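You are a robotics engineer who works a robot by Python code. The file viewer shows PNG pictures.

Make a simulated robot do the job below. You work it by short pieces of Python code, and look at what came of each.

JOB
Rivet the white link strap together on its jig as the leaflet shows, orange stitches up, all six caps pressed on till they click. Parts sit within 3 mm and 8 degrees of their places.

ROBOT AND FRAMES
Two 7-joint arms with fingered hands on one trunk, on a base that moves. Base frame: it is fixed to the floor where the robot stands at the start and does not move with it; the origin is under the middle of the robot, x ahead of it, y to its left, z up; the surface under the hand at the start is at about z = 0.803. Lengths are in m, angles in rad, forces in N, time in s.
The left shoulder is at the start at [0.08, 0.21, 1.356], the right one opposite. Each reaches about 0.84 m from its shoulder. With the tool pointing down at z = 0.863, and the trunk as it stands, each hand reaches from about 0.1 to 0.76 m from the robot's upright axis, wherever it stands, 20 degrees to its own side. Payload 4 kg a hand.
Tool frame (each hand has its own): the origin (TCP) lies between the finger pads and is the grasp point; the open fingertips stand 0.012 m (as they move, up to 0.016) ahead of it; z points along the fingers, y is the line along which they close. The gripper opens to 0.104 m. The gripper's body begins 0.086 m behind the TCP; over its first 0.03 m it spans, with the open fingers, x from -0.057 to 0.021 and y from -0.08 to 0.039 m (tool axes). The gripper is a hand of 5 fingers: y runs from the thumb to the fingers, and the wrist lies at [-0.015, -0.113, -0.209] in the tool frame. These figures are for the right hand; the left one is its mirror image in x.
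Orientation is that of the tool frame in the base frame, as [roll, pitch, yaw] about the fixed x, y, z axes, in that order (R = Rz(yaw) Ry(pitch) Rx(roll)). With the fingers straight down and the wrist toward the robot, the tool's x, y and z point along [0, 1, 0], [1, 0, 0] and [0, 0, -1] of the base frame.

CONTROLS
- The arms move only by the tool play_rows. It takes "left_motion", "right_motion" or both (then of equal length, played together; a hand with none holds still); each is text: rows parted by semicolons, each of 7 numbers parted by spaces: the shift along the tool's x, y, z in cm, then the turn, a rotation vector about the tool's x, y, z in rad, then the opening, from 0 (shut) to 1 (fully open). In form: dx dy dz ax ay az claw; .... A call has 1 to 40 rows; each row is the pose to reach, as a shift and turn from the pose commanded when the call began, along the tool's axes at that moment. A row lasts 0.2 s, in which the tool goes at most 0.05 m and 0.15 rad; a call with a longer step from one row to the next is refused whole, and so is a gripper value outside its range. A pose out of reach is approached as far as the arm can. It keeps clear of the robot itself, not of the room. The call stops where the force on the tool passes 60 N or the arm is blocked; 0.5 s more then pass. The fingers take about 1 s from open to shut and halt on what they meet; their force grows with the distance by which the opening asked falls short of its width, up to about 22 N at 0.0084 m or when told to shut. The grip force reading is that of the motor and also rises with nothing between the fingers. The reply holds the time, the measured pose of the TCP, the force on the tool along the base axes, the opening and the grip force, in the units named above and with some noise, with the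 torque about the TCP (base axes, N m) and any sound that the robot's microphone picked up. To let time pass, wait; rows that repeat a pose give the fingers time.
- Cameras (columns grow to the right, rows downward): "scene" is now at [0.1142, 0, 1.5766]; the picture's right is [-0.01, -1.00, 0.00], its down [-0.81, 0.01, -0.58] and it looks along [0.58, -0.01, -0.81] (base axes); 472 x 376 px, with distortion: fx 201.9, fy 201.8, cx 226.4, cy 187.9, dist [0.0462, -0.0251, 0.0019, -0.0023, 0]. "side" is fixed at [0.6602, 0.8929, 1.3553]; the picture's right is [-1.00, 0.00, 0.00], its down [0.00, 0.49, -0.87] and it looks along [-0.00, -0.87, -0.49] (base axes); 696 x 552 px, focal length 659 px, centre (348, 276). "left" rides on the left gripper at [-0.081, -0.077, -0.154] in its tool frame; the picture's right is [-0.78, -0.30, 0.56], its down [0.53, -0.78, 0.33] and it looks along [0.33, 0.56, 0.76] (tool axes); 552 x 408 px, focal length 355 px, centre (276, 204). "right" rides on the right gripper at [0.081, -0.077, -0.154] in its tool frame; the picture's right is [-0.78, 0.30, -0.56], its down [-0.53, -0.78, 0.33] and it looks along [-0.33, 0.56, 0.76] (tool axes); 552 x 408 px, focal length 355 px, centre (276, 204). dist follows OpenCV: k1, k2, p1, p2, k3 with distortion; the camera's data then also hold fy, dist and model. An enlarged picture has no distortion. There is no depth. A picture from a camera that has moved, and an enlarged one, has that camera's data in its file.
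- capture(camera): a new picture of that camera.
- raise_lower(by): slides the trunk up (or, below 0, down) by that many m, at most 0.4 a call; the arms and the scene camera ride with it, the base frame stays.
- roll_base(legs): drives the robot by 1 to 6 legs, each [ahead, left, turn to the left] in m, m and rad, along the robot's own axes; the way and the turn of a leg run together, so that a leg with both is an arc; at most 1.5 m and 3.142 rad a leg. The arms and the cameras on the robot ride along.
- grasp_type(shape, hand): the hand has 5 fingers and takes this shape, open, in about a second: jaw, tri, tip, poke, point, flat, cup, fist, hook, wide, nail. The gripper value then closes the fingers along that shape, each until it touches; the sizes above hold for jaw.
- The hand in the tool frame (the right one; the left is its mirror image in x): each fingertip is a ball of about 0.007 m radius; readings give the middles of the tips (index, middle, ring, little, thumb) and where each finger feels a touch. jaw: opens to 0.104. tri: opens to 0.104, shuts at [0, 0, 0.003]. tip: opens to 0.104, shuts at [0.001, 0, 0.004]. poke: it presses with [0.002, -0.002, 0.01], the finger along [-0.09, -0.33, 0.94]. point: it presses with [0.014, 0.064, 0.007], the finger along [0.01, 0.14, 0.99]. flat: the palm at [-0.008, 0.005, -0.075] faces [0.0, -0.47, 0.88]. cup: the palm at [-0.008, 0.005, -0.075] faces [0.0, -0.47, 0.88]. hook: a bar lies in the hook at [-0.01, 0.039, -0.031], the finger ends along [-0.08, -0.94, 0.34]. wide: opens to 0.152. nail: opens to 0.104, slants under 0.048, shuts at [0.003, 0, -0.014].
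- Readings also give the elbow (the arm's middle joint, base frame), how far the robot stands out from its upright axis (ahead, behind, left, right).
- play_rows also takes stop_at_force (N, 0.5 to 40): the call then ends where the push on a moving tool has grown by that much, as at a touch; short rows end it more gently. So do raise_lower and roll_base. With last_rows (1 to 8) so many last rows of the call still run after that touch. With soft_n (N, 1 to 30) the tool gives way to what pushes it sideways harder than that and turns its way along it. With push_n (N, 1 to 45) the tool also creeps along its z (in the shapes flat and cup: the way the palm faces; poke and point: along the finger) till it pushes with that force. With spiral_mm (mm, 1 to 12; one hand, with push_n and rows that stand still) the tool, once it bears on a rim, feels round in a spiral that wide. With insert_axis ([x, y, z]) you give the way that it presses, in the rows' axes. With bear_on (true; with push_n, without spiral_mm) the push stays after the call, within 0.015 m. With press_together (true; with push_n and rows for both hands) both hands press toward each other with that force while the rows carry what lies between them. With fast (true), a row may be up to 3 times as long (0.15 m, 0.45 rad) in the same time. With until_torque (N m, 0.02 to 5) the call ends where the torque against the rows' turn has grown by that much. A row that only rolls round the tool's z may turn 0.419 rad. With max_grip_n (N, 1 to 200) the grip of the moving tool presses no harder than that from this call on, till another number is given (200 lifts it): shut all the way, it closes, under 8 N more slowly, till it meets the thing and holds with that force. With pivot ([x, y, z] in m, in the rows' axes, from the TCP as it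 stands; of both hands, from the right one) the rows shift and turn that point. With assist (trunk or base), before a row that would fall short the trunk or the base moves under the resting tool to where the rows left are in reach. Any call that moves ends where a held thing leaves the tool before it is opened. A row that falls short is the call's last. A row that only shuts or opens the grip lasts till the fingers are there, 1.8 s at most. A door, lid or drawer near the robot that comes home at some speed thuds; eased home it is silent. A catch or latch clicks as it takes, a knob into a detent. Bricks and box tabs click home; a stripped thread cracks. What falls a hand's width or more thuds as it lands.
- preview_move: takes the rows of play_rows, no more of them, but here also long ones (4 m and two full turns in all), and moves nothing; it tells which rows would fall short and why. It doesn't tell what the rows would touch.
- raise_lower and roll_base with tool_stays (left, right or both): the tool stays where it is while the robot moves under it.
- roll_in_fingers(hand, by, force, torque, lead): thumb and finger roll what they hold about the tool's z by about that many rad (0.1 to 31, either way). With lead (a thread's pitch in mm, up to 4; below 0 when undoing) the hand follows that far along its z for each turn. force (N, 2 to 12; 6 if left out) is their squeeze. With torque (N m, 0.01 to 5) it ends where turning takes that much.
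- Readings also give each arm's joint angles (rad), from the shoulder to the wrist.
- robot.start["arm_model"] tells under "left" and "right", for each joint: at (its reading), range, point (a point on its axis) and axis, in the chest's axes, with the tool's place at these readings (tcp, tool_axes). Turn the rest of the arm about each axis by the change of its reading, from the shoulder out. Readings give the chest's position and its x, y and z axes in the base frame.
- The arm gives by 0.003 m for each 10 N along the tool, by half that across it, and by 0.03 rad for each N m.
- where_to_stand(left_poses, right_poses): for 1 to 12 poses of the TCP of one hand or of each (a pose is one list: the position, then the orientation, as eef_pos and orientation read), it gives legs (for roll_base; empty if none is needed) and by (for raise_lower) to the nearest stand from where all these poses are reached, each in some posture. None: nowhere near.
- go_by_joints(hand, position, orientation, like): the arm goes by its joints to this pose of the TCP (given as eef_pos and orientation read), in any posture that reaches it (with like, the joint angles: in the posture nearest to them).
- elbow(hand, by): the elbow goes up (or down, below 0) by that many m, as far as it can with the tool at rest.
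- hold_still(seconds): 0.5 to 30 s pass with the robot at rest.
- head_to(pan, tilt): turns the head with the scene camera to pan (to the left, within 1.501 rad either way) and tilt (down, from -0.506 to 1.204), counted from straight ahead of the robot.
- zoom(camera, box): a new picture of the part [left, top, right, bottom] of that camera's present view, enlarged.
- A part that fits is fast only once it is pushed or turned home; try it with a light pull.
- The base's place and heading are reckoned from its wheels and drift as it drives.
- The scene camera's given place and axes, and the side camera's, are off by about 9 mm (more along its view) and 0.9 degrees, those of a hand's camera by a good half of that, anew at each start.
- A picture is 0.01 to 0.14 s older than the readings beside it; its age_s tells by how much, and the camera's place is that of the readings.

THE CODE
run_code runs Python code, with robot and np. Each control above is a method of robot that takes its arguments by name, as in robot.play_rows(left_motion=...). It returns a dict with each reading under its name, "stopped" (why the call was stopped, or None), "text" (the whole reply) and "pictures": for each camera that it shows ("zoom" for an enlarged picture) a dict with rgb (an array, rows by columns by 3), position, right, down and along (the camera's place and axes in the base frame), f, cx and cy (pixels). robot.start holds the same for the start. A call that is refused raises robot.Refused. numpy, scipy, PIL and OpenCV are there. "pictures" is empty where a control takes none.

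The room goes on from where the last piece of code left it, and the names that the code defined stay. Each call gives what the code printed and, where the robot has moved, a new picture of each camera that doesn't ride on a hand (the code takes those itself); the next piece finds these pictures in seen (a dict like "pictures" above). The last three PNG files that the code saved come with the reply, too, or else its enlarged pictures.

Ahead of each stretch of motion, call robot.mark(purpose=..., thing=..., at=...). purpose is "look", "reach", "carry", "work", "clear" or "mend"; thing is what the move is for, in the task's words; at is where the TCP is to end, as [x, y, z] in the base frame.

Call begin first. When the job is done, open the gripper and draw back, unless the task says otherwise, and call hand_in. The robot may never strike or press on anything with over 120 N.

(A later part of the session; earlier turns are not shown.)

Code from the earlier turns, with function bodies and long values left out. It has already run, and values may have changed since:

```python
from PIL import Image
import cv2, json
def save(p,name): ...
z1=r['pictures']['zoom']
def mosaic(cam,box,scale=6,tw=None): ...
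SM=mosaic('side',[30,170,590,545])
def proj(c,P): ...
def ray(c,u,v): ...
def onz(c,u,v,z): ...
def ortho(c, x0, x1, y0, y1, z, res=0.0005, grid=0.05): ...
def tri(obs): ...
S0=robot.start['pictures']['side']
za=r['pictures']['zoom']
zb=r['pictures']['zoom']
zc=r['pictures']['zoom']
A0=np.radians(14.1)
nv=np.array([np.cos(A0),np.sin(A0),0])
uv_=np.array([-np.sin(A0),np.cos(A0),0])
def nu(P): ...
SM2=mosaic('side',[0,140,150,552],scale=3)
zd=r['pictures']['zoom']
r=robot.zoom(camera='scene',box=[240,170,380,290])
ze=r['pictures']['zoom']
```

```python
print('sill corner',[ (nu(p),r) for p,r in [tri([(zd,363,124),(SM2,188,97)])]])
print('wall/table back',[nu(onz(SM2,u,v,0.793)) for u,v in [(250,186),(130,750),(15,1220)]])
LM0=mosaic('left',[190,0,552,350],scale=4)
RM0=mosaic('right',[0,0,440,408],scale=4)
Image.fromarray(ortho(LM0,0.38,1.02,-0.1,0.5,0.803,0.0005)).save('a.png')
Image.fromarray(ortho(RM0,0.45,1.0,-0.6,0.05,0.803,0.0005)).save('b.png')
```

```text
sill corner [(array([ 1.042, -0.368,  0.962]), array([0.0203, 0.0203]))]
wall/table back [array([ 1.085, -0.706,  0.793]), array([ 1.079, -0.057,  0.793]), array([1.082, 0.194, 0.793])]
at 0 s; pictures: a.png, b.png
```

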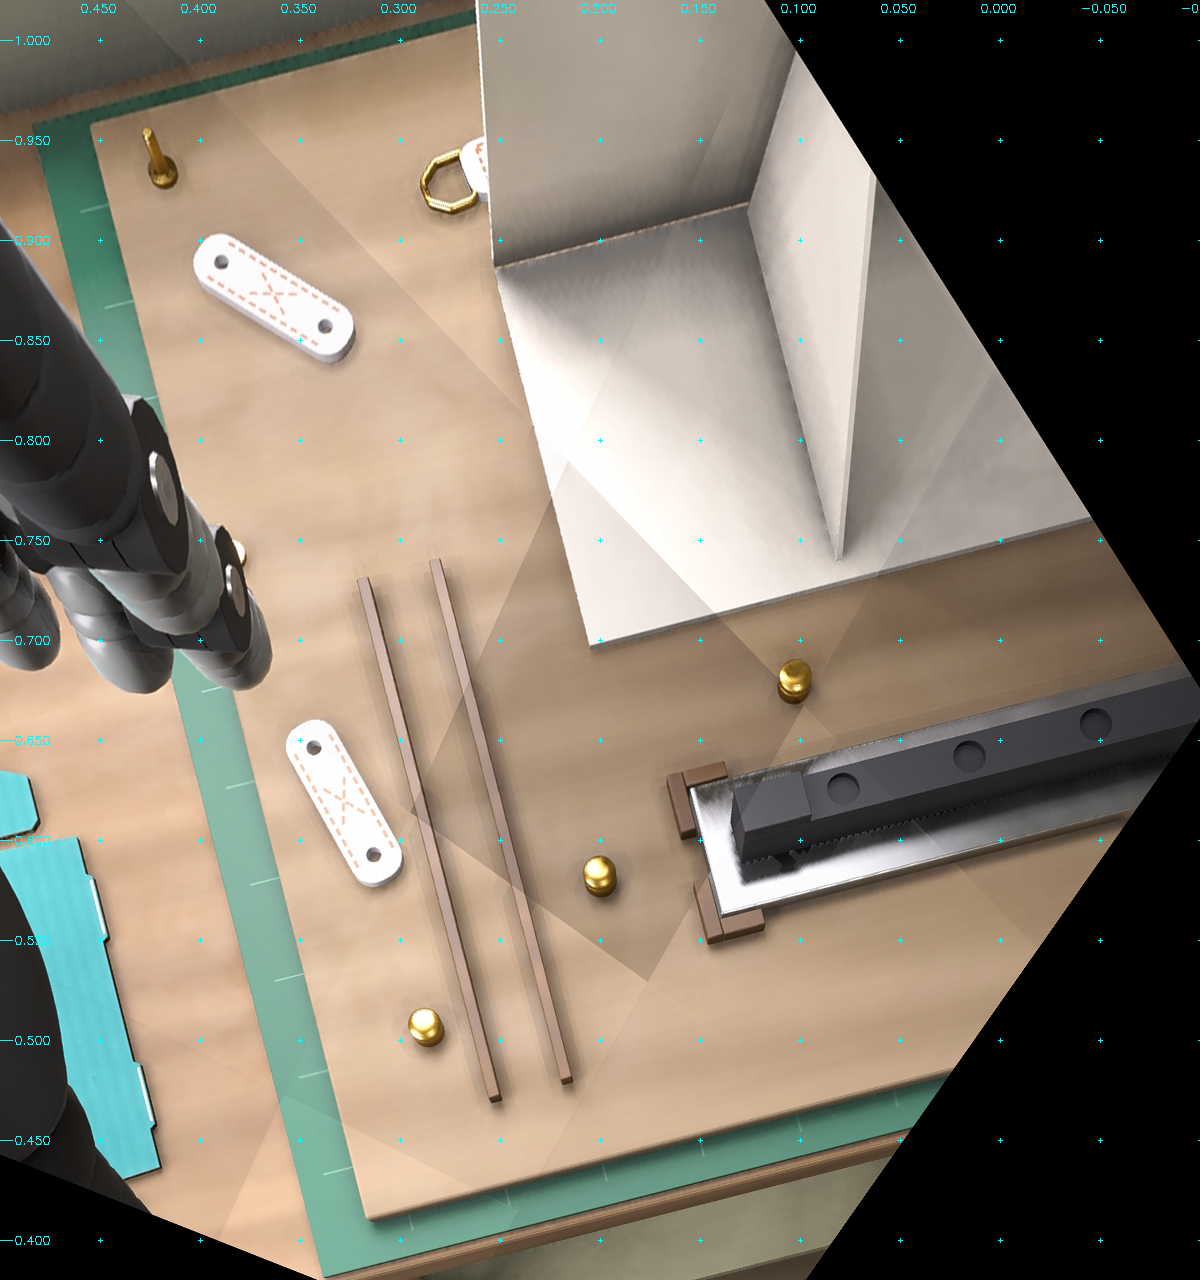

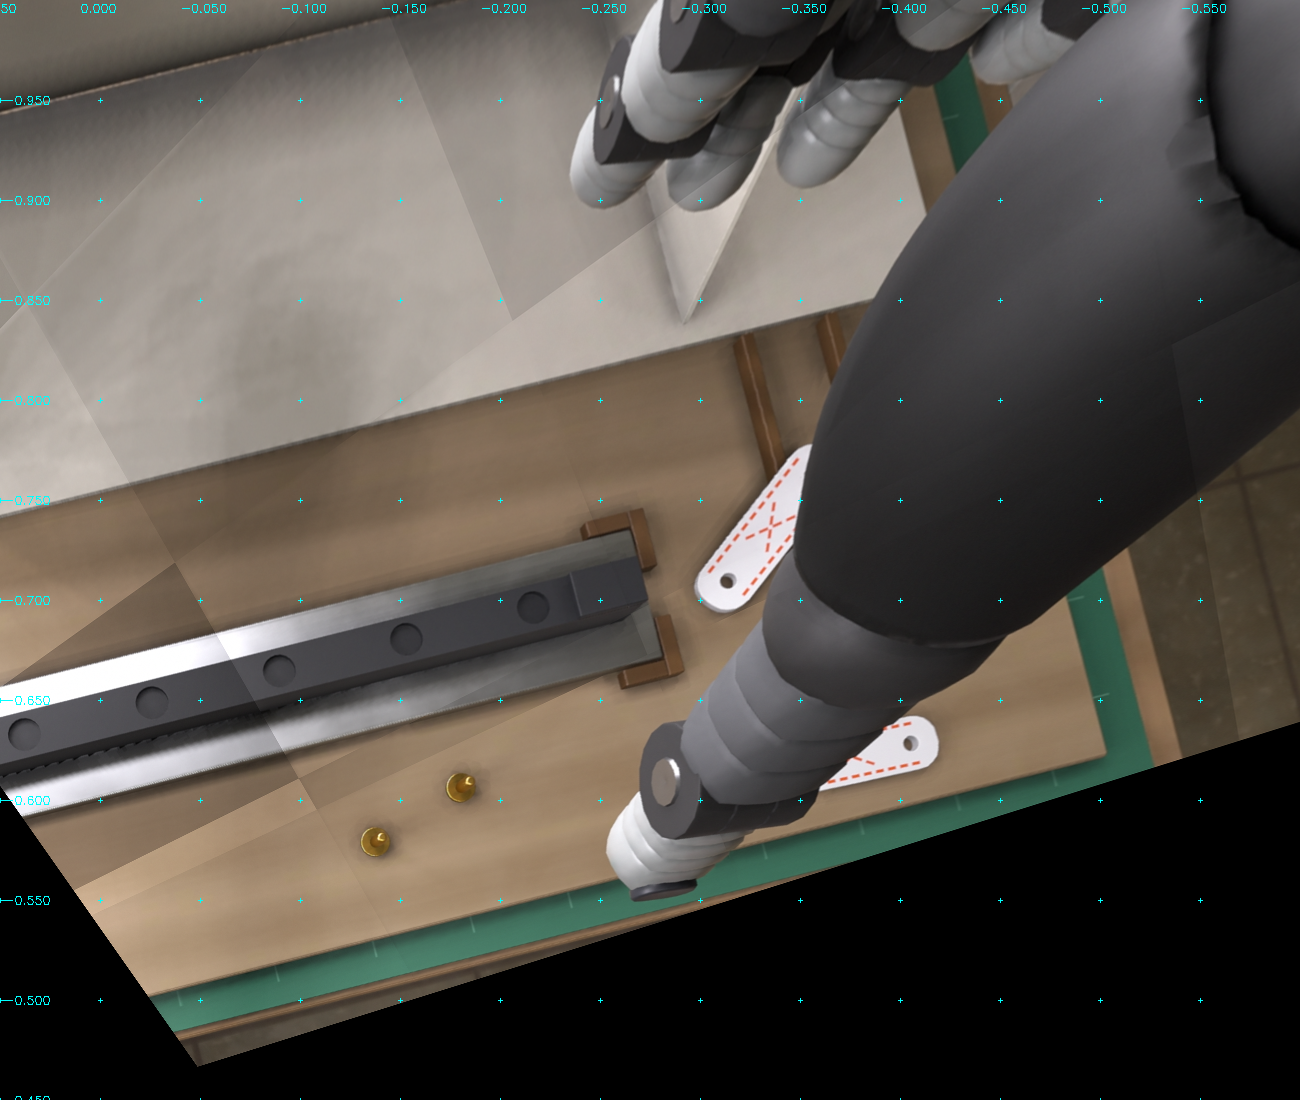

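```python
from scipy.optimize import least_squares
from scipy.spatial.transform import Rotation as Rot
def o2p(c,x1,y1,res,col,row,z=0.803):
    return proj(c,[x1-row*res,y1-col*res,z])
OBS=[]
def add(cn,c,x1,y1,res,d):
    for k,(a,b) in d.items(): OBS.append((k,cn,c,o2p(c,x1,y1,res,a,b)))
add('side',SM,1.05,0.4,0.0006,dict(L2a=(115,668),L2b=(165,757),L1a=(39,262),L1b=(127,316),k1=(614,737),k2=(719,711),k3=(824,684),k4=(930,657),k5=(1035,632),k6=(1140,605),L5b=(1385,702),L4a=(1240,568),bnl=(146,1054),bnr=(1540,707),lnl=(344,582),gus=(555,512),jnl=(466,812),jfl=(440,708),jfr=(1163,527),P5h=(1001,738),P5t=(1051,741),P6h=(929,783),P6t=(977,787)))
add('side',SM,1.3,0.5,0.0007,dict(bfl=(70,480),P1t=(149,504)))
add('left',LM0,1.02,0.5,0.0005,dict(L2a=(314,747),L2b=(373,855),L1a=(221,262),L1b=(325,326),k1=(843,788),k2=(969,756),k3=(1096,723),bnl=(368,1217),bfl=(91,125),lnl=(590,647),gus=(840,558),jnl=(724,914),jfl=(692,788),P1t=(147,132)))
add('right',RM0,1.0,0.05,0.0005,dict(k2=(24,734),k3=(152,702),k4=(279,670),k5=(406,638),k6=(533,607),L4a=(728,581),L5b=(911,743),bnr=(1106,754),jfr=(633,529),P5h=(461,787),P5t=(470,780),P6h=(375,841),P6t=(382,837)))
def adj(c,p):
    # p: shift along the camera's own axes (3), small rotation about them (3)
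    B=np.array([c['right'],c['down'],c['along']]).T
    U,_,Vt=np.linalg.svd(B); B=U@Vt
    B2=B@Rot.from_rotvec(p[3:6]).as_matrix()
    d=dict(c); d.update(position=c['position']+B@p[:3],right=B2[:,0],down=B2[:,1],along=B2[:,2]); return d
names=sorted({o[0] for o in OBS}); cams=['side','left','right']
X0=np.array([tri([(o[2],*o[3]) for o in OBS if o[0]==k])[0] for k in names])
def resid(v):
    cp={c:v[6*i:6*i+6] for i,c in enumerate(cams)}; X=v[18:].reshape(-1,3); r=[]
    for k,cn,c,px in OBS:
        cc=adj(c,cp[cn]); P=X[names.index(k)]
        r+=list((proj(cc,P)-px)/cc['f']*np.linalg.norm(P-cc['position'])/0.0005)
    for c in cams:
        s=1 if c=='side' else 0.55
        r+=list(cp[c][:3]/(0.006*s))+list(cp[c][3:]/(0.01*s))
    g=lambda k:X[names.index(k)]
    r+=[(g(k)[2]-0.803)/0.0007 for k in ('bnl','bnr','bfl')]
    r+=[(g(f'k{i}')[2]-g('k1')[2])/0.0003 for i in range(2,7)]
    return np.array(r)
sol=least_squares(resid,np.r_[np.zeros(18),X0.ravel()],loss='soft_l1')
CP={c:sol.x[6*i:6*i+6].copy() for i,c in enumerate(cams)}
print({c:np.round(CP[c],4) for c in cams}, np.abs(sol.fun).max(), sol.cost)
XB=dict(zip(names,sol.x[18:].reshape(-1,3)))
for k in names: print(k,np.round(XB[k],4),nu(XB[k]))
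d=XB['bnr']-XB['bnl']; print(np.degrees(np.arctan2(d[0],-d[1])),np.linalg.norm(d))
d=XB['k6']-XB['k1']; print(np.degrees(np.arctan2(d[0],-d[1])),np.linalg.norm(d)/5)
```

```text
{'side': array([ 0.0042,  0.0013, -0.0038, -0.0032,  0.0003,  0.0001]), 'left': array([-0.0014, -0.0009,  0.0018,  0.0001, -0.0025,  0.0049]), 'right': array([ 0.0004,  0.0035,  0.0017, -0.0024,  0.0025, -0.0047])} 2.749656649630203 8.82103150299403
L1a [0.8854 0.3887 0.8088] [0.953 0.161 0.809]
L1b [0.8532 0.3372 0.8091] [0.91  0.119 0.809]
L2a [0.6451 0.3435 0.8087] [0.709 0.176 0.809]
L2b [0.592  0.3143 0.8087] [0.651 0.161 0.809]
L4a [ 0.7035 -0.3134  0.8109] [ 0.606 -0.475  0.811]
L5b [ 0.6249 -0.4061  0.8077] [ 0.507 -0.546  0.808]
P1t [0.9329 0.4185 0.8212] [1.007 0.179 0.821]
P5h [ 0.6032 -0.1841  0.8057] [ 0.54  -0.325  0.806]
P5t [ 0.6031 -0.1835  0.8207] [ 0.54  -0.325  0.821]
P6h [ 0.5764 -0.1415  0.8057] [ 0.525 -0.278  0.806]
P6t [ 0.5761 -0.1415  0.8203] [ 0.524 -0.278  0.82 ]
bfl [0.9598 0.4568 0.803 ] [1.042 0.209 0.803]
bnl [0.4139 0.3193 0.803 ] [0.479 0.209 0.803]
bnr [ 0.6212 -0.5081  0.8031] [ 0.479 -0.644  0.803]
gus [0.7373 0.0832 0.8081] [ 0.735 -0.099  0.808]
jfl [0.6214 0.1567 0.8123] [0.641 0.001 0.812]
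jfr [ 0.7277 -0.2658  0.8123] [ 0.641 -0.435  0.812]
jnl [0.56   0.1411 0.8118] [0.578 0.    0.812]
k1 [0.6066 0.0868 0.8331] [ 0.609 -0.064  0.833]
k2 [0.6212 0.0279 0.8331] [ 0.609 -0.124  0.833]
k3 [ 0.6363 -0.0314  0.8331] [ 0.61  -0.185  0.833]
k4 [ 0.6514 -0.0904  0.8331] [ 0.61  -0.246  0.833]
k5 [ 0.666  -0.1494  0.8331] [ 0.61  -0.307  0.833]
k6 [ 0.6809 -0.2085  0.8331] [ 0.61  -0.368  0.833]
lnl [0.6957 0.2067 0.807 ] [0.725 0.031 0.807]
14.070625131294893 0.8529718966871276
14.134383817094486 0.0609037213614139
at 0 s; pictures: none, as the robot has not moved
```

```python
SMc=adj(SM,CP['side']); S0c=adj(S0,CP['side'])
def onplane(c,u,v,nrm,val):
    d=ray(c,u,v); return c['position']+d*(val-c['position']@nrm)/(d@nrm)
tl=onplane(S0c,274.6,193.8,uv_,0.031); print('top left',nu(tl),'bottom left',nu(onplane(S0c,164.3,398.6,uv_,0.031)))
print('top right',nu(onplane(S0c,222,66.6,np.array([0,0,1.]),tl[2])), 'bottom right',nu(onz(S0c,159.7,199.3,0.807)))
SM2c=adj(SM2,CP['side'])
print('table back',[nu(onz(SM2c,u,v,0.793)) for u,v in [(250,186),(130,750),(15,1220)]])
# sill front top edge: choose z so that it is parallel to the wall
for zz in (0.93,0.95,0.97,0.99,1.01): print(zz,nu(onz(SM2c,188,97,zz)),nu(onz(SM2c,0,700,zz)), 'wall', nu(onz(SM2c,108,101,zz)))
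def ortho_t(c,n0,n1,u0,u1,z,res=0.0005,grid=0.05,NV=None,UV=None,O=np.zeros(3)):
    NV=nv if NV is None else NV; UV=uv_ if UV is None else UV
    ns=n1-np.arange(int(round((n1-n0)/res)))*res; us=u1-np.arange(int(round((u1-u0)/res)))*res
    N,U=np.meshgrid(ns,us,indexing='ij')
    P=O+N[...,None]*NV+U[...,None]*UV+np.array([0,0,z])
    uv=proj(c,P).astype(np.float32)
    im=cv2.remap(c['rgb'],uv[...,0]-0.5,uv[...,1]-0.5,cv2.INTER_CUBIC).copy()
    if grid:
        for gx in np.arange(np.ceil(n0/grid)*grid,n1,grid):
            r=int(round((n1-gx)/res)); cv2.putText(im,f'{gx:.3f}',(2,r+4),0,0.4,(0,255,255),1)
            for gy in np.arange(np.ceil(u0/grid)*grid,u1,grid):
                cc=int(round((u1-gy)/res)); cv2.drawMarker(im,(cc,r),(0,255,255),cv2.MARKER_CROSS,5,1)
        for gy in np.arange(np.ceil(u0/grid)*grid,u1,grid):
            cc=int(round((u1-gy)/res)); cv2.putText(im,f'{gy:.3f}',(cc-20,12),0,0.4,(0,255,255),1)
    return im
Image.fromarray(ortho_t(SMc,0.45,1.1,-0.7,0.25,0.809,0.0005)).save('a.png')
tiles=[]
for b in ([385,358,421,387],[248,462,284,491],[100,375,150,424],[280,188,340,236],[355,295,425,360],[455,402,491,431]):
    z=robot.zoom(camera='side',box=b)['pictures']['zoom']; tiles.append(z['rgb'])
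Image.fromarray(np.vstack([np.hstack(tiles[:3]),np.hstack(tiles[3:])])).save('b.png')
```

```text
top left [0.765 0.031 1.072] bottom left [0.919 0.031 0.811]
top right [ 0.766 -0.628  1.072] bottom right [ 0.921 -0.631  0.807]
table back [array([ 1.081, -0.691,  0.793]), array([ 1.076, -0.048,  0.793]), array([1.079, 0.201, 0.793])]
0.93 [ 1.074 -0.499  0.93 ] [1.069 0.097 0.93 ] wall [ 1.119 -0.504  0.93 ]
0.95 [ 1.063 -0.443  0.95 ] [1.059 0.125 0.95 ] wall [ 1.106 -0.447  0.95 ]
0.97 [ 1.053 -0.386  0.97 ] [1.049 0.154 0.97 ] wall [ 1.094 -0.39   0.97 ]
0.99 [ 1.043 -0.329  0.99 ] [1.039 0.183 0.99 ] wall [ 1.082 -0.333  0.99 ]
1.01 [ 1.032 -0.272  1.01 ] [1.029 0.212 1.01 ] wall [ 1.069 -0.276  1.01 ]
at 0 s; pictures: a.png
```

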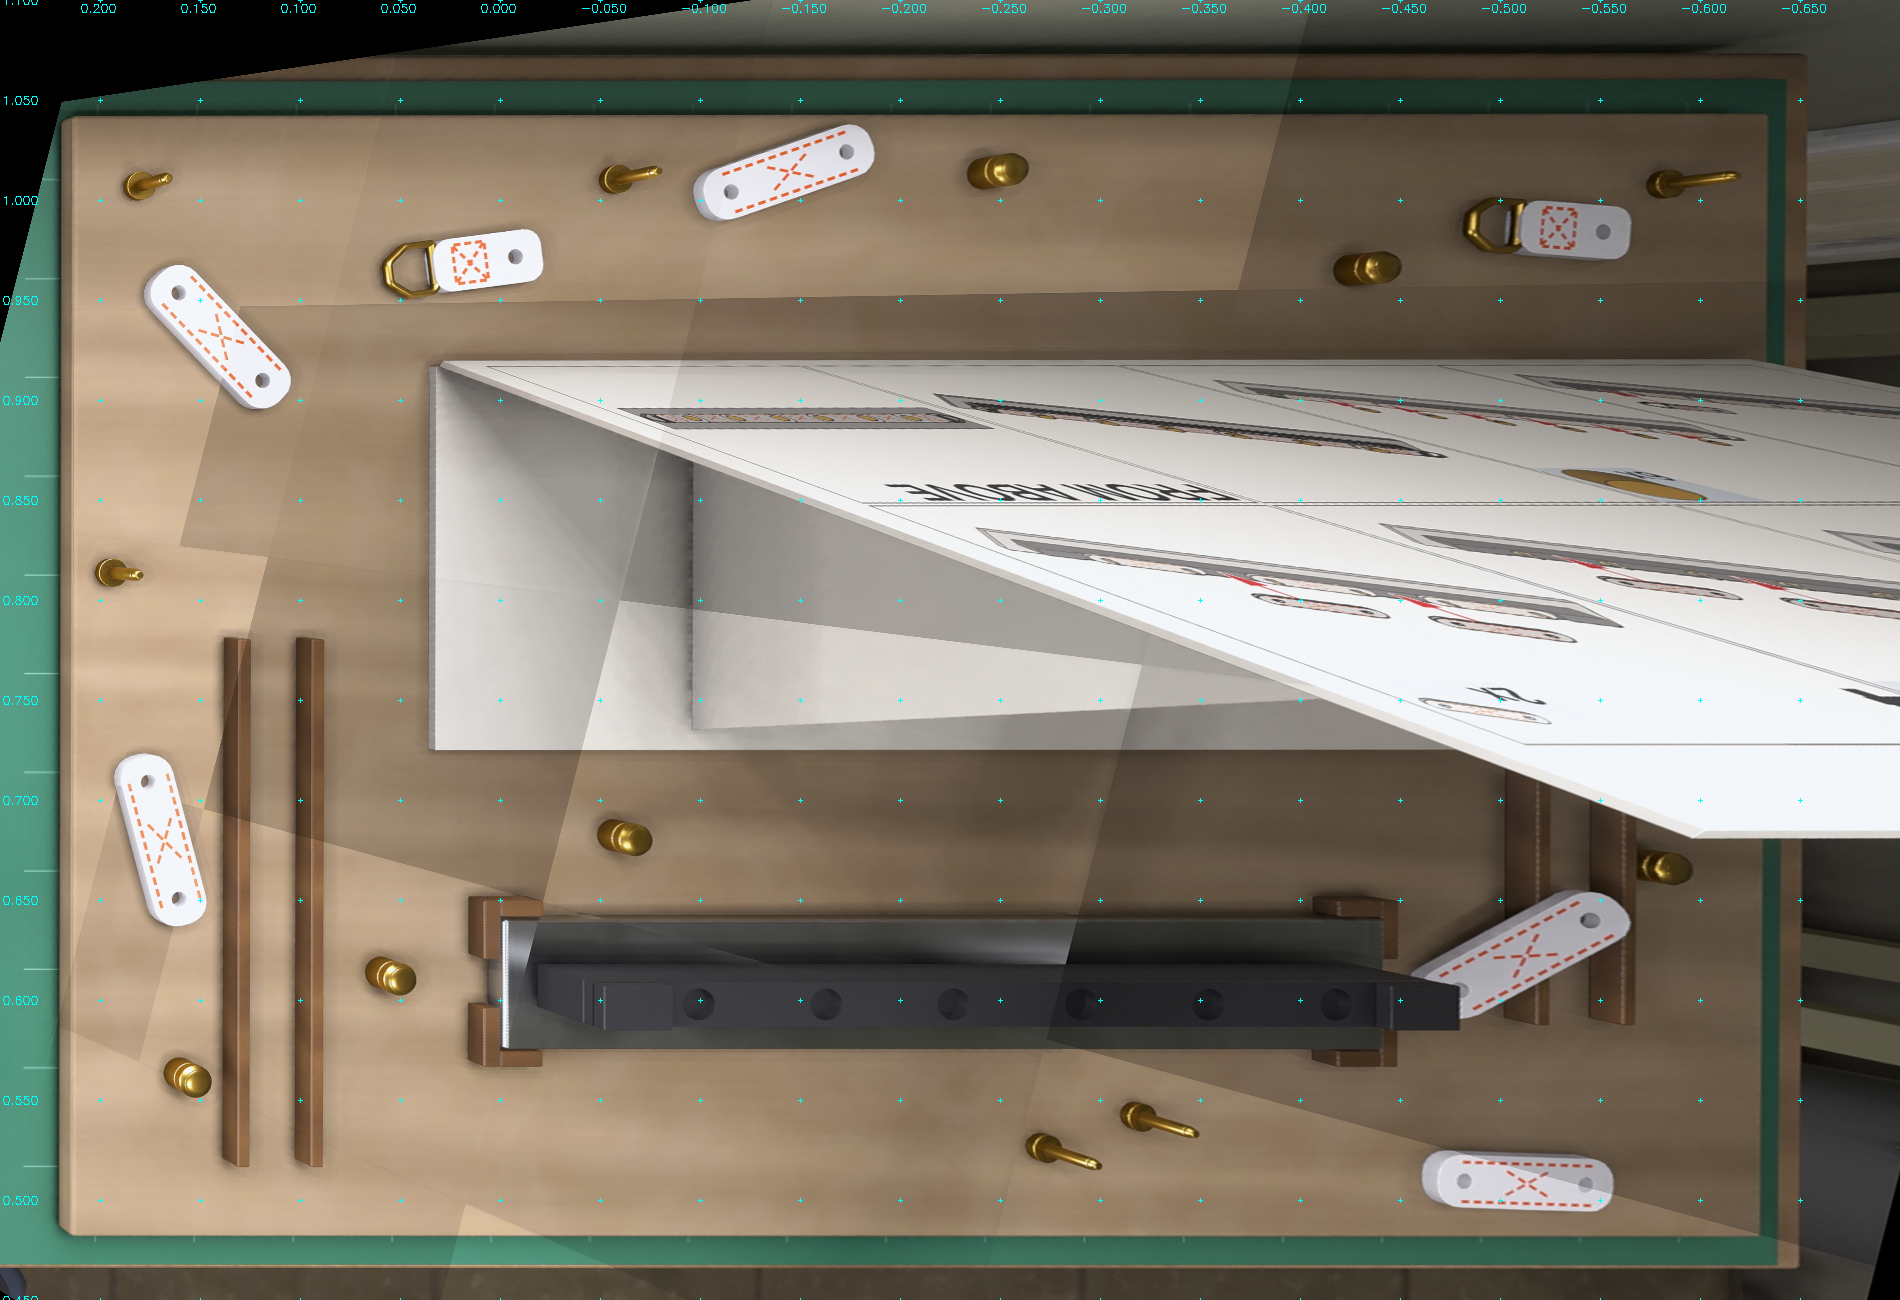

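View /workdir/runs/start0/b.png

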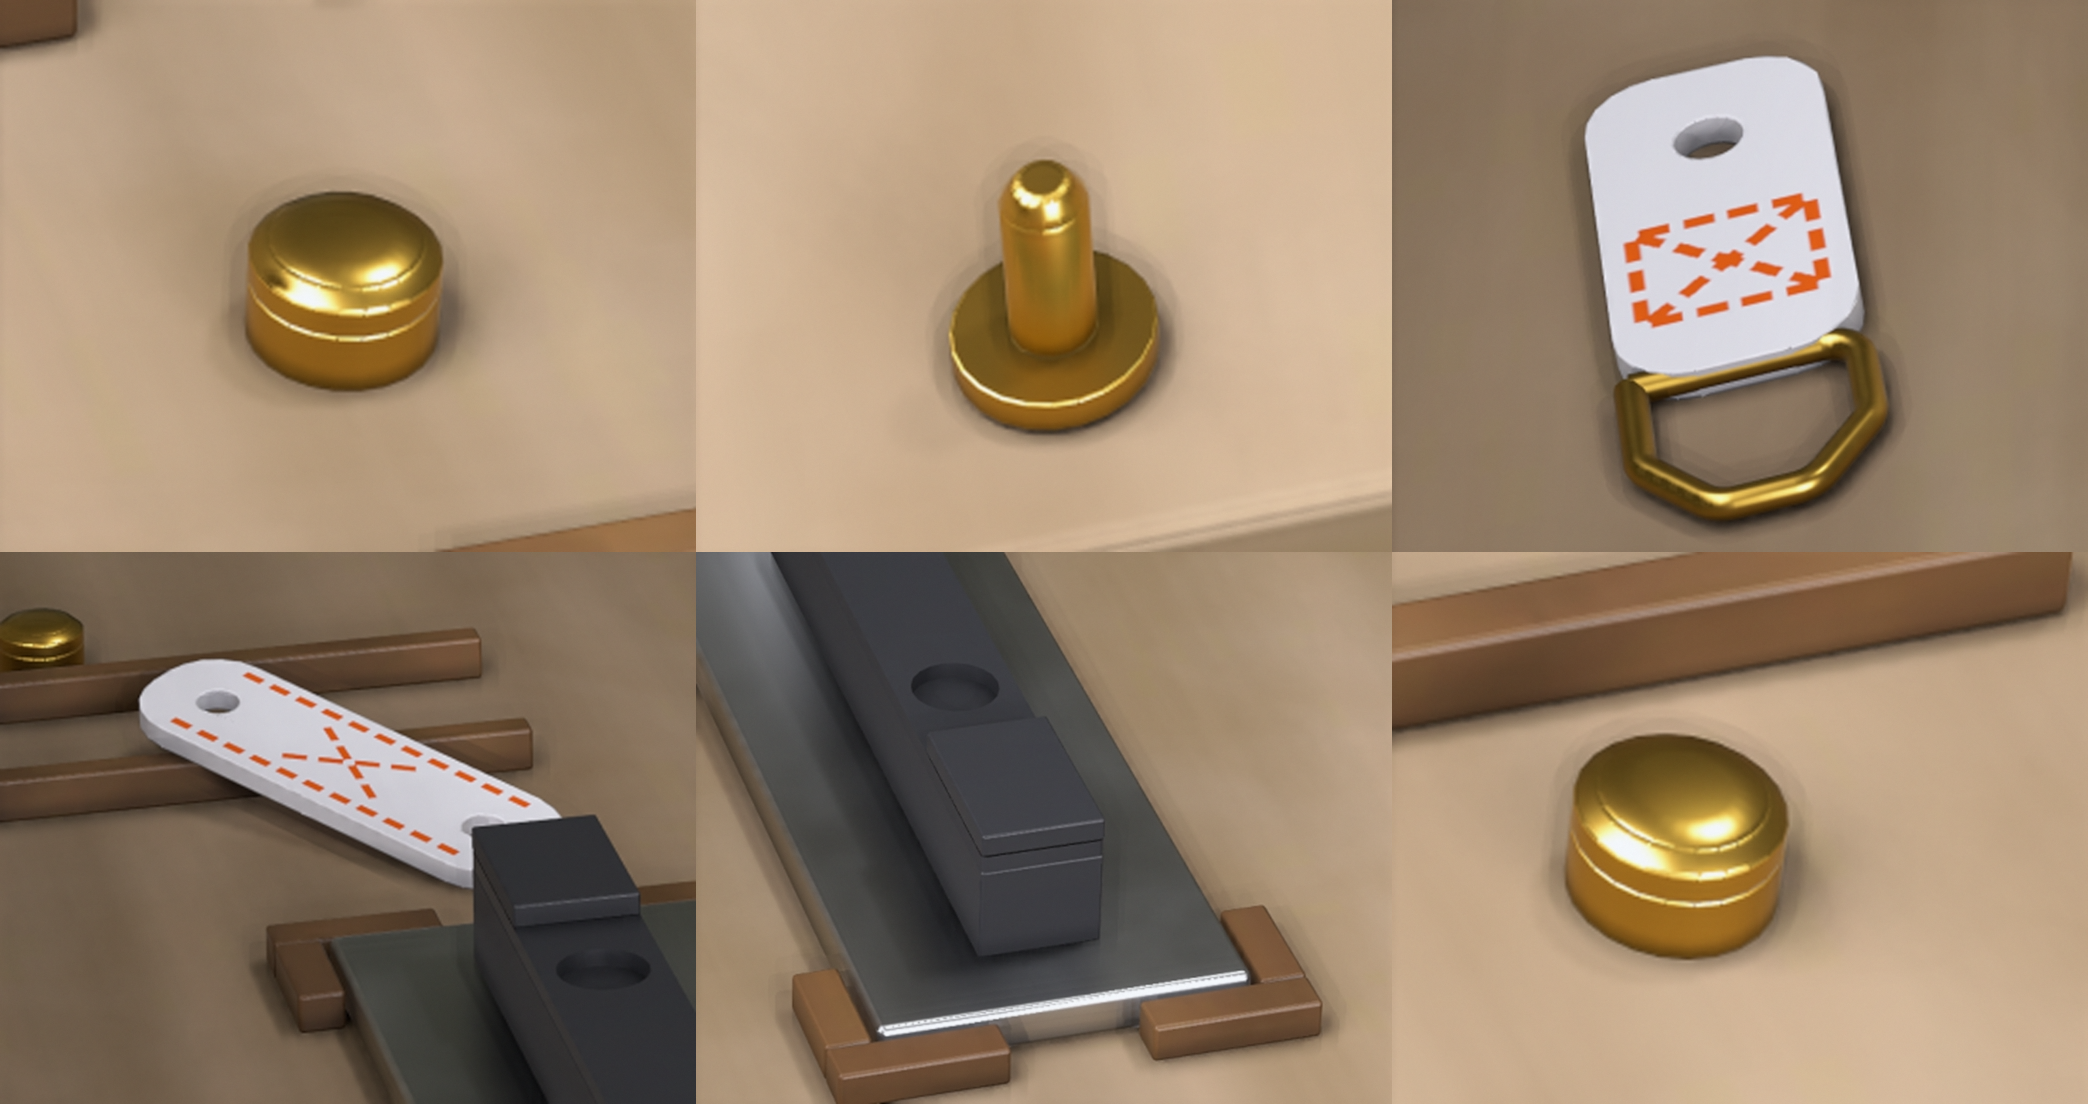

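```python
AM=robot.start['arm_model']
def rotm(a,t):
    a=np.asarray(a,float); K=np.array([[0,-a[2],a[1]],[a[2],0,-a[0]],[-a[1],a[0],0]])
    return np.eye(3)+np.sin(t)*K+(1-np.cos(t))*K@K
ARM={}
for h in ('left','right'):
    m=AM[h]; ax=np.array(m['axis']); ax/=np.linalg.norm(ax,axis=1)[:,None]
    T=np.array(m['tool_axes']).T; U,_,Vt=np.linalg.svd(T)
    ARM[h]=dict(q0=np.array(m['at']),ax=ax,pt=np.array(m['point']),tcp=np.array(m['tcp']),R=U@Vt,lim=np.array(m['range']))
def fk(h,q):
    m=ARM[h]; R=np.eye(3); t=np.zeros(3); pts=[]; axs=[]
    for i in range(7):
        pts.append(R@m['pt'][i]+t); axs.append(R@m['ax'][i])
        Ri=rotm(m['ax'][i],q[i]-m['q0'][i]); ti=m['pt'][i]-Ri@m['pt'][i]
        t=R@ti+t; R=R@Ri
    return R@m['tcp']+t,R@m['R'],np.array(pts),np.array(axs)
def Rz(a): return rotm([0,0,1],a)
RD=np.array([[0,1,0],[1,0,0],[0,0,-1.]])   # tool down, wrist toward the robot
def Rtool(yaw): return Rz(yaw)@RD
def box_d(P,lo,hi):
    d=np.maximum(np.array(lo)-P,P-np.array(hi)); return np.linalg.norm(np.maximum(d,0),axis=-1)+np.minimum(d.max(-1),0)
LA=np.array([0.92,0,0.807]); LB=np.array([0.765,0,1.072]); Lt=(LB-LA)/np.linalg.norm(LB-LA); Ln=np.array([Lt[2],0,-Lt[0]])
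def env_d(P):
    Q=np.stack([(P-LA)@Lt,P[...,1],(P-LA)@Ln],-1)
    return dict(leaf=box_d(Q,[0,-0.632,-0.004],[np.linalg.norm(LB-LA),0.032,0.001]),
      sill=box_d(P,[1.045,-0.40,0.93],[1.3,2,0.985]), wall=1.09-P[...,0],
      guss=np.minimum(box_d(P,[0.735,-0.102,0.8],[0.79,-0.096,0.98]),box_d(P,[0.735,-0.503,0.8],[0.79,-0.497,0.98])))
def seg(a,b,r,n): return [(*(np.array(a)+(np.array(b)-np.array(a))*t),r) for t in np.linspace(0,1,n)]
HS=np.array(seg([-0.015,-0.113,-0.209],[-0.015,-0.02,-0.09],0.043,6)+[(-0.015,-0.113,-0.209,0.052),(0.081,-0.077,-0.154,0.026)]
   +seg([0,-0.048,-0.1],[0,-0.048,-0.06],0.022,3)+seg([0,-0.045,-0.04],[0,-0.028,0],0.011,3)
   +seg([0.005,0.03,-0.08],[0.005,0.04,-0.04],0.015,3)+seg([-0.04,0.03,-0.08],[-0.04,0.04,-0.04],0.015,3)+[(0.005,0.028,0,0.009)])
def body(h,q,st):
    # st: n,u,heading (bench frame),trunk z
    p,R,pts,axs=fk(h,q); B=Rz(st[2]); o=np.array([st[0],st[1],1.3563+st[3]])+B@np.array([0.005,0,0])
    pw=B@p+o; Rw=B@R; pts=pts@B.T+o
    hs=HS.copy()
    if h=='left': hs[:,0]*=-1
    S=np.vstack([np.c_[hs[:,:3]@Rw.T+pw,hs[:,3]],seg(pts[3],pts[5],0.042,12),seg(pts[1],pts[3],0.05,6),[(*pts[3],0.068)]])
    return pw,Rw,S,pts
def clear(S): return {k:float((v-S[:,3]).min()) for k,v in env_d(S[:,:3]).items()}
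OCT=np.array([[0.245,0.11],[0.245,-0.11],[0.095,-0.265],[-0.13,-0.265],[-0.27,-0.11],[-0.27,0.11],[-0.13,0.265],[0.095,0.265]])
OCTd=np.vstack([OCT+(np.roll(OCT,-1,0)-OCT)*t for t in (0,.25,.5,.75)])
def base_clear(st):
    P=OCTd@Rz(st[2])[:2,:2].T+st[:2]
    return min(box_d(P,[0.466,-0.685],[1.1,2]).min(),(1.07-P[:,0]).min())
def best(h,P,yaws,st0,q0,seed=0,free_yaw=False):
    lim=ARM[h]['lim']
    def un(v): return v[:7],v[7:11],v[11],v[12]
    from scipy.optimize import minimize
    def eq(v):
        q,st,y,c=un(v); pw,Rw,S,_=body(h,q,st)
        return np.r_[pw-P,0.2*Rot.from_matrix(Rw@Rtool(y).T).as_rotvec()]
    def iq(v):
        q,st,y,c=un(v); pw,Rw,S,_=body(h,q,st); e=env_d(S[:,:3])
        return np.r_[e['leaf']-S[:,3]-c,e['sill']-S[:,3]-0.008,base_clear(st)-0.02]
    bd=[(a+0.08,b-0.08) for a,b in lim]; bd[3]=(0.3,2.45)
    r=minimize(lambda v:-v[12],np.r_[q0,st0,np.mean(yaws),0],method='SLSQP',bounds=bd+[(-1,1),(-2,1),(-3,3),(-0.4,0.1),yaws,(-0.2,0.06)],constraints=[dict(type='eq',fun=eq),dict(type='ineq',fun=iq)],options=dict(maxiter=80))
    q,st,y,c=un(r.x); pw,Rw,S,pts=body(h,q,st)
    return dict(ok=np.abs(eq(r.x)).max()<1e-3,c=round(c,3),st=np.round(st,3),yaw=round(y,2),q=np.round(q,2),elbow=np.round(pts[3],3),sh=np.round(pts[1],3))
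import time; t0=time.time()
L3=np.array([1.014,-0.144,0.815]); yl3=np.arctan2(0.02,0.058)
for nm,P,ys in (('L3',L3,(yl3,yl3)),('C4',np.array([1.014,-0.247,0.815]),(-1.6,1.6))):
    print(nm,'left front',best('left',P,ys,[0.19,P[1],-0.8,-0.1],[0.8,1.0,-1.2,0.8,1,-0.5,0]))
    print(nm,'right front',best('right',P,ys,[0.19,P[1],0.8,-0.1],[-0.8,1.0,1.2,0.8,-1,-0.5,0]))
    print(nm,'right end',best('right',P,ys,[0.78,-0.97,2.3,-0.2],[-0.8,1.3,0.5,0.6,-0.5,-1,0]))
print(time.time()-t0)
```

```text
L3 left front {'ok': np.True_, 'c': np.float64(0.015), 'st': array([ 0.193, -0.2  , -0.769, -0.101]), 'yaw': np.float64(0.33), 'q': array([ 0.86,  1.39, -2.49,  0.63,  1.45, -0.56,  1.35]), 'elbow': array([ 0.693, -0.067,  1.217]), 'sh': array([ 0.398, -0.106,  1.256])}
L3 right front {'ok': np.True_, 'c': np.float64(-0.039), 'st': array([ 0.184, -0.23 ,  0.85 , -0.373]), 'yaw': np.float64(0.33), 'q': array([ 0.46,  1.25,  0.42,  0.86, -0.27, -1.42, -0.27]), 'elbow': array([ 0.652, -0.195,  0.872]), 'sh': array([ 0.397, -0.308,  0.984])}
L3 right end {'ok': np.False_, 'c': np.float64(-0.016), 'st': array([ 0.762, -0.995,  1.317, -0.391]), 'yaw': np.float64(0.33), 'q': array([-0.65,  1.6 ,  0.89,  0.3 , -1.88, -1.49,  1.18]), 'elbow': array([ 0.856, -0.698,  0.963]), 'sh': array([ 0.986, -0.969,  0.965])}
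C4 left front {'ok': np.True_, 'c': np.float64(-0.035), 'st': array([ 0.189, -0.257, -0.718, -0.377]), 'yaw': np.float64(-0.36), 'q': array([ 1.06,  1.77, -1.81,  0.87,  1.78, -0.88,  0.17]), 'elbow': array([ 0.657, -0.036,  1.045]), 'sh': array([ 0.389, -0.154,  0.979])}
C4 right front {'ok': np.True_, 'c': np.float64(-0.033), 'st': array([ 0.135, -0.18 ,  0.849, -0.271]), 'yaw': np.float64(0.34), 'q': array([ 0.7 ,  1.32,  1.03,  0.52, -0.57, -1.1 , -0.72]), 'elbow': array([ 0.63 , -0.198,  1.002]), 'sh': array([ 0.347, -0.258,  1.085])}
C4 right end {'ok': np.True_, 'c': np.float64(-0.033), 'st': array([ 0.172, -0.114,  0.988, -0.208]), 'yaw': np.float64(-0.66), 'q': array([ 0.75,  1.04,  0.8 ,  0.8 , -0.92, -1.05,  0.42]), 'elbow': array([ 0.635, -0.088,  0.985]), 'sh': array([ 0.394, -0.161,  1.149])}
5.221448659896851
at 0 s; pictures: none, as the robot has not moved
```

```python
def ik(h,pc,Rc,q0,qpref=None,it=60,wn=0.0):
    lim=ARM[h]['lim']; q=np.array(q0,float)
    for i in range(it):
        p,R,pts,axs=fk(h,q)
        e=np.r_[pc-p,0.25*Rot.from_matrix(Rc@R.T).as_rotvec()]
        J=np.vstack([np.cross(axs,p-pts).T,0.25*axs.T])
        if np.linalg.norm(e)<2e-5 and qpref is None: break
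        act=np.ones(7,bool)
        for _ in range(3):
            Jp=J*act; Ji=Jp.T@np.linalg.inv(Jp@Jp.T+np.eye(6)*(1e-5+0.02*min(e@e,0.1)))
            dq=Ji@e
            if qpref is not None and i<it-12: dq+=(np.diag(act*1.0)-Ji@Jp)@(qpref-q)*0.3*act
            bad=((q+dq<lim[:,0]+0.02)|(q+dq>lim[:,1]-0.02))&act
            if not bad.any(): break
            act&=~bad
        s=min(1,0.4/(np.abs(dq).max()+1e-9)); q=np.clip(q+dq*s,lim[:,0]+0.02,lim[:,1]-0.02)
    p,R,_,_=fk(h,q)
    return q,np.linalg.norm(np.r_[pc-p,0.25*Rot.from_matrix(Rc@R.T).as_rotvec()])
def tochest(st,P,Rw):
    B=Rz(st[2]); o=np.array([st[0],st[1],1.3563+st[3]])+B@np.array([0.005,0,0])
    return B.T@(P-o),B.T@Rw
def family(h,st,P,yaw,n=9):
    pc,Rc=tochest(st,np.array(P),Rtool(yaw)); out=[]
    for j3 in np.linspace(-2.4,2.4,n):
        sh=fk(h,ARM[h]['q0'])[2][1]; w=pc+Rc@np.array([-0.015 if h=='right' else 0.015,-0.113,-0.209])-sh
        a1=np.arctan2(w[1],w[0])*(1 if h=='left' else -1)
        q0=np.array([np.clip(a1,-1.8,1.8),1.0,j3,0.9,-j3*0.7,-0.9,0]); q,e=ik(h,pc,Rc,q0,it=40)
        if e<5e-4:
            _,_,S,pts=body(h,q,st); out.append((clear(S),q,pts[3]))
    return out
def show(h,st,P,yaw,nm=''):
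    F=family(h,st,P,yaw)
    print(nm,h,'st',st,'yaw',round(yaw,2),'base',round(base_clear(np.array(st)),3),'n',len(F))
    for c,q,e in F: print('   leaf %.3f sill %.3f'%(c['leaf'],c['sill']),np.round(q,2),np.round(e,2))
C4p=[1.014,-0.247,0.815]
show('right',[0.79,-0.965,2.36,-0.2],L3,yl3,'L3')
show('right',[0.79,-0.965,2.36,-0.2],C4p,1.2,'C4')
show('left',[0.2,-0.1,-0.785,-0.1],L3,yl3,'L3')
show('left',[0.2,0.0,-0.785,-0.15],L3,yl3,'L3')
show('right',[0.2,0.1,0.785,-0.1],L3,yl3,'L3')
show('right',[0.2,-0.1,0.785,-0.1],L3,yl3,'L3')
```

```text
L3 right st [0.79, -0.965, 2.36, -0.2] yaw 0.33 base 0.001 n 9
   leaf 0.050 sill 0.008 [ 0.98  1.5  -2.49  0.42  1.71 -1.12  1.63] [ 0.95 -0.46  1.15]
   leaf 0.050 sill 0.008 [ 1.06  1.38 -1.77  0.42  1.   -1.26  1.59] [ 0.98 -0.48  1.1 ]
   leaf 0.050 sill 0.008 [ 1.01  1.21 -0.91  0.42  0.19 -1.36  1.44] [ 0.96 -0.49  1.04]
   leaf 0.037 sill 0.008 [ 0.92  1.14 -0.35  0.42 -0.31 -1.35  1.33] [ 0.92 -0.5   1.01]
   leaf 0.002 sill 0.008 [ 0.81  1.13  0.16  0.42 -0.75 -1.3   1.24] [ 0.88 -0.49  1.01]
   leaf -0.019 sill 0.008 [ 0.72  1.16  0.6   0.42 -1.14 -1.23  1.19] [ 0.85 -0.49  1.02]
   leaf -0.028 sill 0.008 [ 0.67  1.22  1.    0.42 -1.51 -1.16  1.17] [ 0.83 -0.48  1.04]
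   leaf -0.025 sill 0.008 [ 0.64  1.29  1.36  0.42 -1.87 -1.08  1.18] [ 0.82 -0.48  1.07]
   leaf -0.015 sill 0.008 [ 0.63  1.36  1.67  0.42 -2.2  -1.02  1.21] [ 0.81 -0.47  1.09]
C4 right st [0.79, -0.965, 2.36, -0.2] yaw 1.2 base 0.001 n 9
   leaf 0.047 sill -0.012 [ 1.47  1.82 -2.49  1.4   1.11 -0.48  1.59] [ 1.07 -0.54  1.25]
   leaf 0.047 sill -0.012 [ 1.52  1.78 -2.4   1.4   1.08 -0.54  1.52] [ 1.09 -0.55  1.23]
   leaf 0.047 sill -0.012 [ 1.52  0.67 -0.74  1.4   0.2  -1.3   0.4 ] [ 1.01 -0.64  0.91]
   leaf 0.035 sill -0.012 [ 1.42  0.62 -0.57  1.4   0.13 -1.31  0.33] [ 0.98 -0.63  0.9 ]
   leaf -0.030 sill -0.012 [ 1.04  0.56  0.01  1.4  -0.07 -1.32  0.1 ] [ 0.92 -0.62  0.89]
   leaf -0.060 sill -0.012 [ 0.67  0.63  0.59  1.4  -0.28 -1.28 -0.13] [ 0.85 -0.6   0.9 ]
   leaf -0.042 sill -0.012 [ 0.37  0.88  1.19  1.4  -0.55 -1.15 -0.44] [ 0.77 -0.56  0.96]
   leaf -0.037 sill -0.012 [ 0.32  1.3   1.73  1.4  -0.87 -0.87 -0.82] [ 0.73 -0.51  1.08]
   leaf 0.047 sill -0.012 [ 0.49  1.68  2.23  1.4  -1.09 -0.52 -1.18] [ 0.78 -0.48  1.2 ]
L3 left st [0.2, -0.1, -0.785, -0.1] yaw 0.33 base 0.011 n 9
   leaf 0.012 sill 0.017 [ 0.68  1.33 -2.36  0.52  1.39 -0.7   1.42] [ 0.7  -0.03  1.2 ]
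   leaf -0.020 sill 0.017 [ 0.76  1.16 -1.69  0.52  0.77 -0.86  1.3 ] [0.68 0.   1.14]
   leaf -0.040 sill 0.017 [ 0.72  1.   -1.02  0.52  0.24 -0.95  1.11] [ 0.65 -0.01  1.09]
   leaf -0.041 sill 0.017 [ 0.6   0.91 -0.45  0.52 -0.16 -0.95  0.95] [ 0.63 -0.04  1.06]
   leaf -0.034 sill 0.017 [ 0.45  0.89  0.09  0.52 -0.53 -0.91  0.81] [ 0.61 -0.08  1.05]
   leaf -0.034 sill 0.017 [ 0.32  0.93  0.59  0.52 -0.88 -0.84  0.7 ] [ 0.61 -0.12  1.06]
   leaf -0.040 sill 0.017 [ 0.23  1.01  1.06  0.52 -1.24 -0.74  0.63] [ 0.61 -0.16  1.09]
   leaf -0.038 sill 0.017 [ 0.2   1.11  1.47  0.52 -1.62 -0.64  0.6 ] [ 0.62 -0.18  1.12]
   leaf -0.026 sill 0.017 [ 0.2   1.2   1.81  0.52 -1.99 -0.55  0.64] [ 0.63 -0.18  1.15]
L3 left st [0.2, 0.0, -0.785, -0.15] yaw 0.33 base 0.011 n 9
   leaf -0.012 sill 0.017 [ 0.42  1.35 -2.31  0.29  1.55 -0.87  1.31] [ 0.69 -0.    1.15]
   leaf -0.031 sill 0.017 [ 0.46  1.26 -1.63  0.29  0.89 -0.96  1.27] [0.68 0.02 1.12]
   leaf -0.044 sill 0.017 [ 0.43  1.17 -0.97  0.29  0.28 -1.01  1.17] [0.67 0.01 1.08]
   leaf -0.040 sill 0.017 [ 0.37  1.12 -0.41  0.29 -0.19 -1.02  1.08] [ 0.65 -0.01  1.06]
   leaf -0.042 sill 0.017 [ 0.29  1.11  0.09  0.29 -0.62 -0.99  1.  ] [ 0.63 -0.03  1.05]
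   leaf -0.040 sill 0.017 [ 0.23  1.13  0.55  0.29 -1.02 -0.94  0.95] [ 0.62 -0.06  1.06]
   leaf -0.042 sill 0.017 [ 0.18  1.17  0.97  0.29 -1.41 -0.89  0.93] [ 0.62 -0.08  1.08]
   leaf -0.042 sill 0.017 [ 0.16  1.22  1.35  0.29 -1.78 -0.83  0.93] [ 0.62 -0.09  1.1 ]
   leaf -0.036 sill 0.017 [ 0.15  1.27  1.68  0.29 -2.13 -0.79  0.95] [ 0.63 -0.1   1.12]
L3 right st [0.2, 0.1, 0.785, -0.1] yaw 0.33 base 0.011 n 9
   leaf -0.022 sill 0.008 [ 1.29  1.19 -1.81  0.22  2.29 -0.67 -0.96] [ 0.64 -0.14  1.15]
   leaf -0.028 sill 0.008 [ 1.29  1.16 -1.55  0.22  2.01 -0.7  -0.94] [ 0.64 -0.14  1.14]
   leaf -0.039 sill 0.008 [ 1.27  1.1  -0.97  0.22  1.42 -0.76 -0.92] [ 0.63 -0.13  1.11]
   leaf -0.037 sill 0.008 [ 1.23  1.07 -0.54  0.22  1.03 -0.8  -0.95] [ 0.63 -0.11  1.1 ]
   leaf -0.038 sill 0.008 [ 1.18  1.06 -0.07  0.22  0.62 -0.84 -0.99] [ 0.64 -0.09  1.09]
   leaf -0.044 sill 0.008 [ 1.12  1.06  0.43  0.22  0.19 -0.86 -1.06] [ 0.65 -0.07  1.1 ]
   leaf -0.033 sill 0.009 [ 1.07  1.1   0.97  0.22 -0.28 -0.86 -1.13] [ 0.66 -0.05  1.11]
   leaf -0.017 sill 0.008 [ 1.05  1.17  1.63  0.22 -0.88 -0.82 -1.21] [ 0.68 -0.04  1.14]
   leaf -0.001 sill 0.008 [ 1.09  1.25  2.4   0.22 -1.63 -0.74 -1.25] [ 0.69 -0.06  1.18]
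L3 right st [0.2, -0.1, 0.785, -0.1] yaw 0.33 base 0.011 n 9
   leaf -0.002 sill 0.008 [ 1.11  1.28 -2.06  0.65  1.77 -0.4   0.03] [ 0.68 -0.3   1.18]
   leaf -0.033 sill 0.008 [ 1.15  1.12 -1.6   0.65  1.3  -0.56  0.01] [ 0.65 -0.31  1.13]
   leaf -0.039 sill 0.008 [ 1.11  0.97 -1.1   0.65  0.92 -0.7  -0.11] [ 0.63 -0.29  1.08]
   leaf -0.038 sill 0.008 [ 0.99  0.85 -0.58  0.65  0.59 -0.8  -0.27] [ 0.62 -0.24  1.05]
   leaf -0.033 sill 0.008 [ 0.81  0.81 -0.04  0.65  0.29 -0.86 -0.44] [ 0.61 -0.2   1.04]
   leaf -0.037 sill 0.008 [ 0.62  0.84  0.5   0.65 -0.01 -0.88 -0.62] [ 0.62 -0.15  1.04]
   leaf -0.039 sill 0.008 [ 0.48  0.96  1.08  0.65 -0.36 -0.85 -0.83] [ 0.63 -0.1   1.08]
   leaf -0.026 sill 0.008 [ 0.44  1.16  1.7   0.65 -0.8  -0.74 -1.06] [ 0.66 -0.08  1.14]
   leaf 0.019 sill 0.008 [ 0.57  1.39  2.46  0.65 -1.44 -0.5  -1.26] [ 0.7  -0.12  1.22]
at 0 s; pictures: none, as the robot has not moved
```

```python
LOG=[]
def rpy2R(o): return Rot.from_euler('xyz',o).as_matrix()
ST=dict(robot.start)
CMD={h:[np.array(ST[h+'_eef_pos']),rpy2R(ST[h+'_orientation']),1.0] for h in ('left','right')}
def upd(r):
    global ST
    ST=r; LOG.append({k:v for k,v in r.items() if k!='pictures'}); return r
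def pose(h): return np.array(ST[h+'_eef_pos']),rpy2R(ST[h+'_orientation'])
robot.mark(purpose='reach',thing='post',at=[0.576,-0.1415,0.818])
r=upd(robot.grasp_type(shape='tip',hand='right')); print(r['text'])
for i in range(3):
    c=robot.capture(camera='right'); print({k:v for k,v in c.items() if k!='pictures'})
save(c['pictures']['right'],'a.png')
save(robot.zoom(camera='side',box=[320,0,470,120])['pictures']['zoom'],'b.png')
```

```text
time_s: 0.9
left_eef_pos: [0.3802, 0.2493, 1.1247]
left_orientation: [-3.14, 0.001, 1.571]
left_wrist_force: [-0.5, -0.3, 0.0]
left_wrist_torque: [-0.02, -0.02, -0.03]
left_finger_gap: 0.1039
left_gripper_force: 0.0
left_shape: jaw
left_fingertips: [[-0.0066, 0.0571, 0.0028], [0.0104, 0.0592, 0.0037], [0.0286, 0.0597, -0.0006], [0.0428, 0.0558, -0.0203], [-0.0002, -0.0588, 0.0017]]
left_joint angles: [0.386, 0.291, -0.11, 2.356, 0.213, -2.005, -0.115]
left_elbow: [0.1409, 0.24, 1.0603]
right_eef_pos: [0.5852, -0.1163, 1.1047]
right_orientation: [-3.14, 0.003, 1.57]
right_wrist_force: [-0.1, -0.1, 0.0]
right_wrist_torque: [0.01, 0.01, -0.01]
right_finger_gap: 0.1032
right_gripper_force: 0.0
right_shape: tip
right_fingertips: [[0.0012, 0.0582, 0.003], [-0.0084, -0.0043, -0.0434], [-0.0252, -0.0072, -0.0502], [-0.0362, -0.0098, -0.0554], [0.0, -0.0595, 0.0012]]
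right_joint angles: [-0.522, 0.742, 0.469, 1.56, -0.346, -1.562, -0.059]
right_elbow: [0.2376, -0.106, 1.1204]
trunk travel left (down, up): [-0.731, 0.109]
robot x, y, heading: [-0.0016, 0.0014, -0.004]
stands out: [0.652, 0.27, 0.312, 0.297]
chest position: [0.0032, 0.0009, 1.3563]
chest axes: [[1.0, 0.0, -0.0022], [0.0, 1.0, -0.0005], [0.0022, 0.0005, 1.0]]
head pan, tilt: [-0.01, 0.944]
{'stopped': None, 'text': 'taken', 'taken': ''}
{'stopped': None, 'text': 'taken', 'taken': ''}
{'stopped': None, 'text': 'taken', 'taken': ''}
at 1 s; pictures: scene, side, a.png, b.png
```

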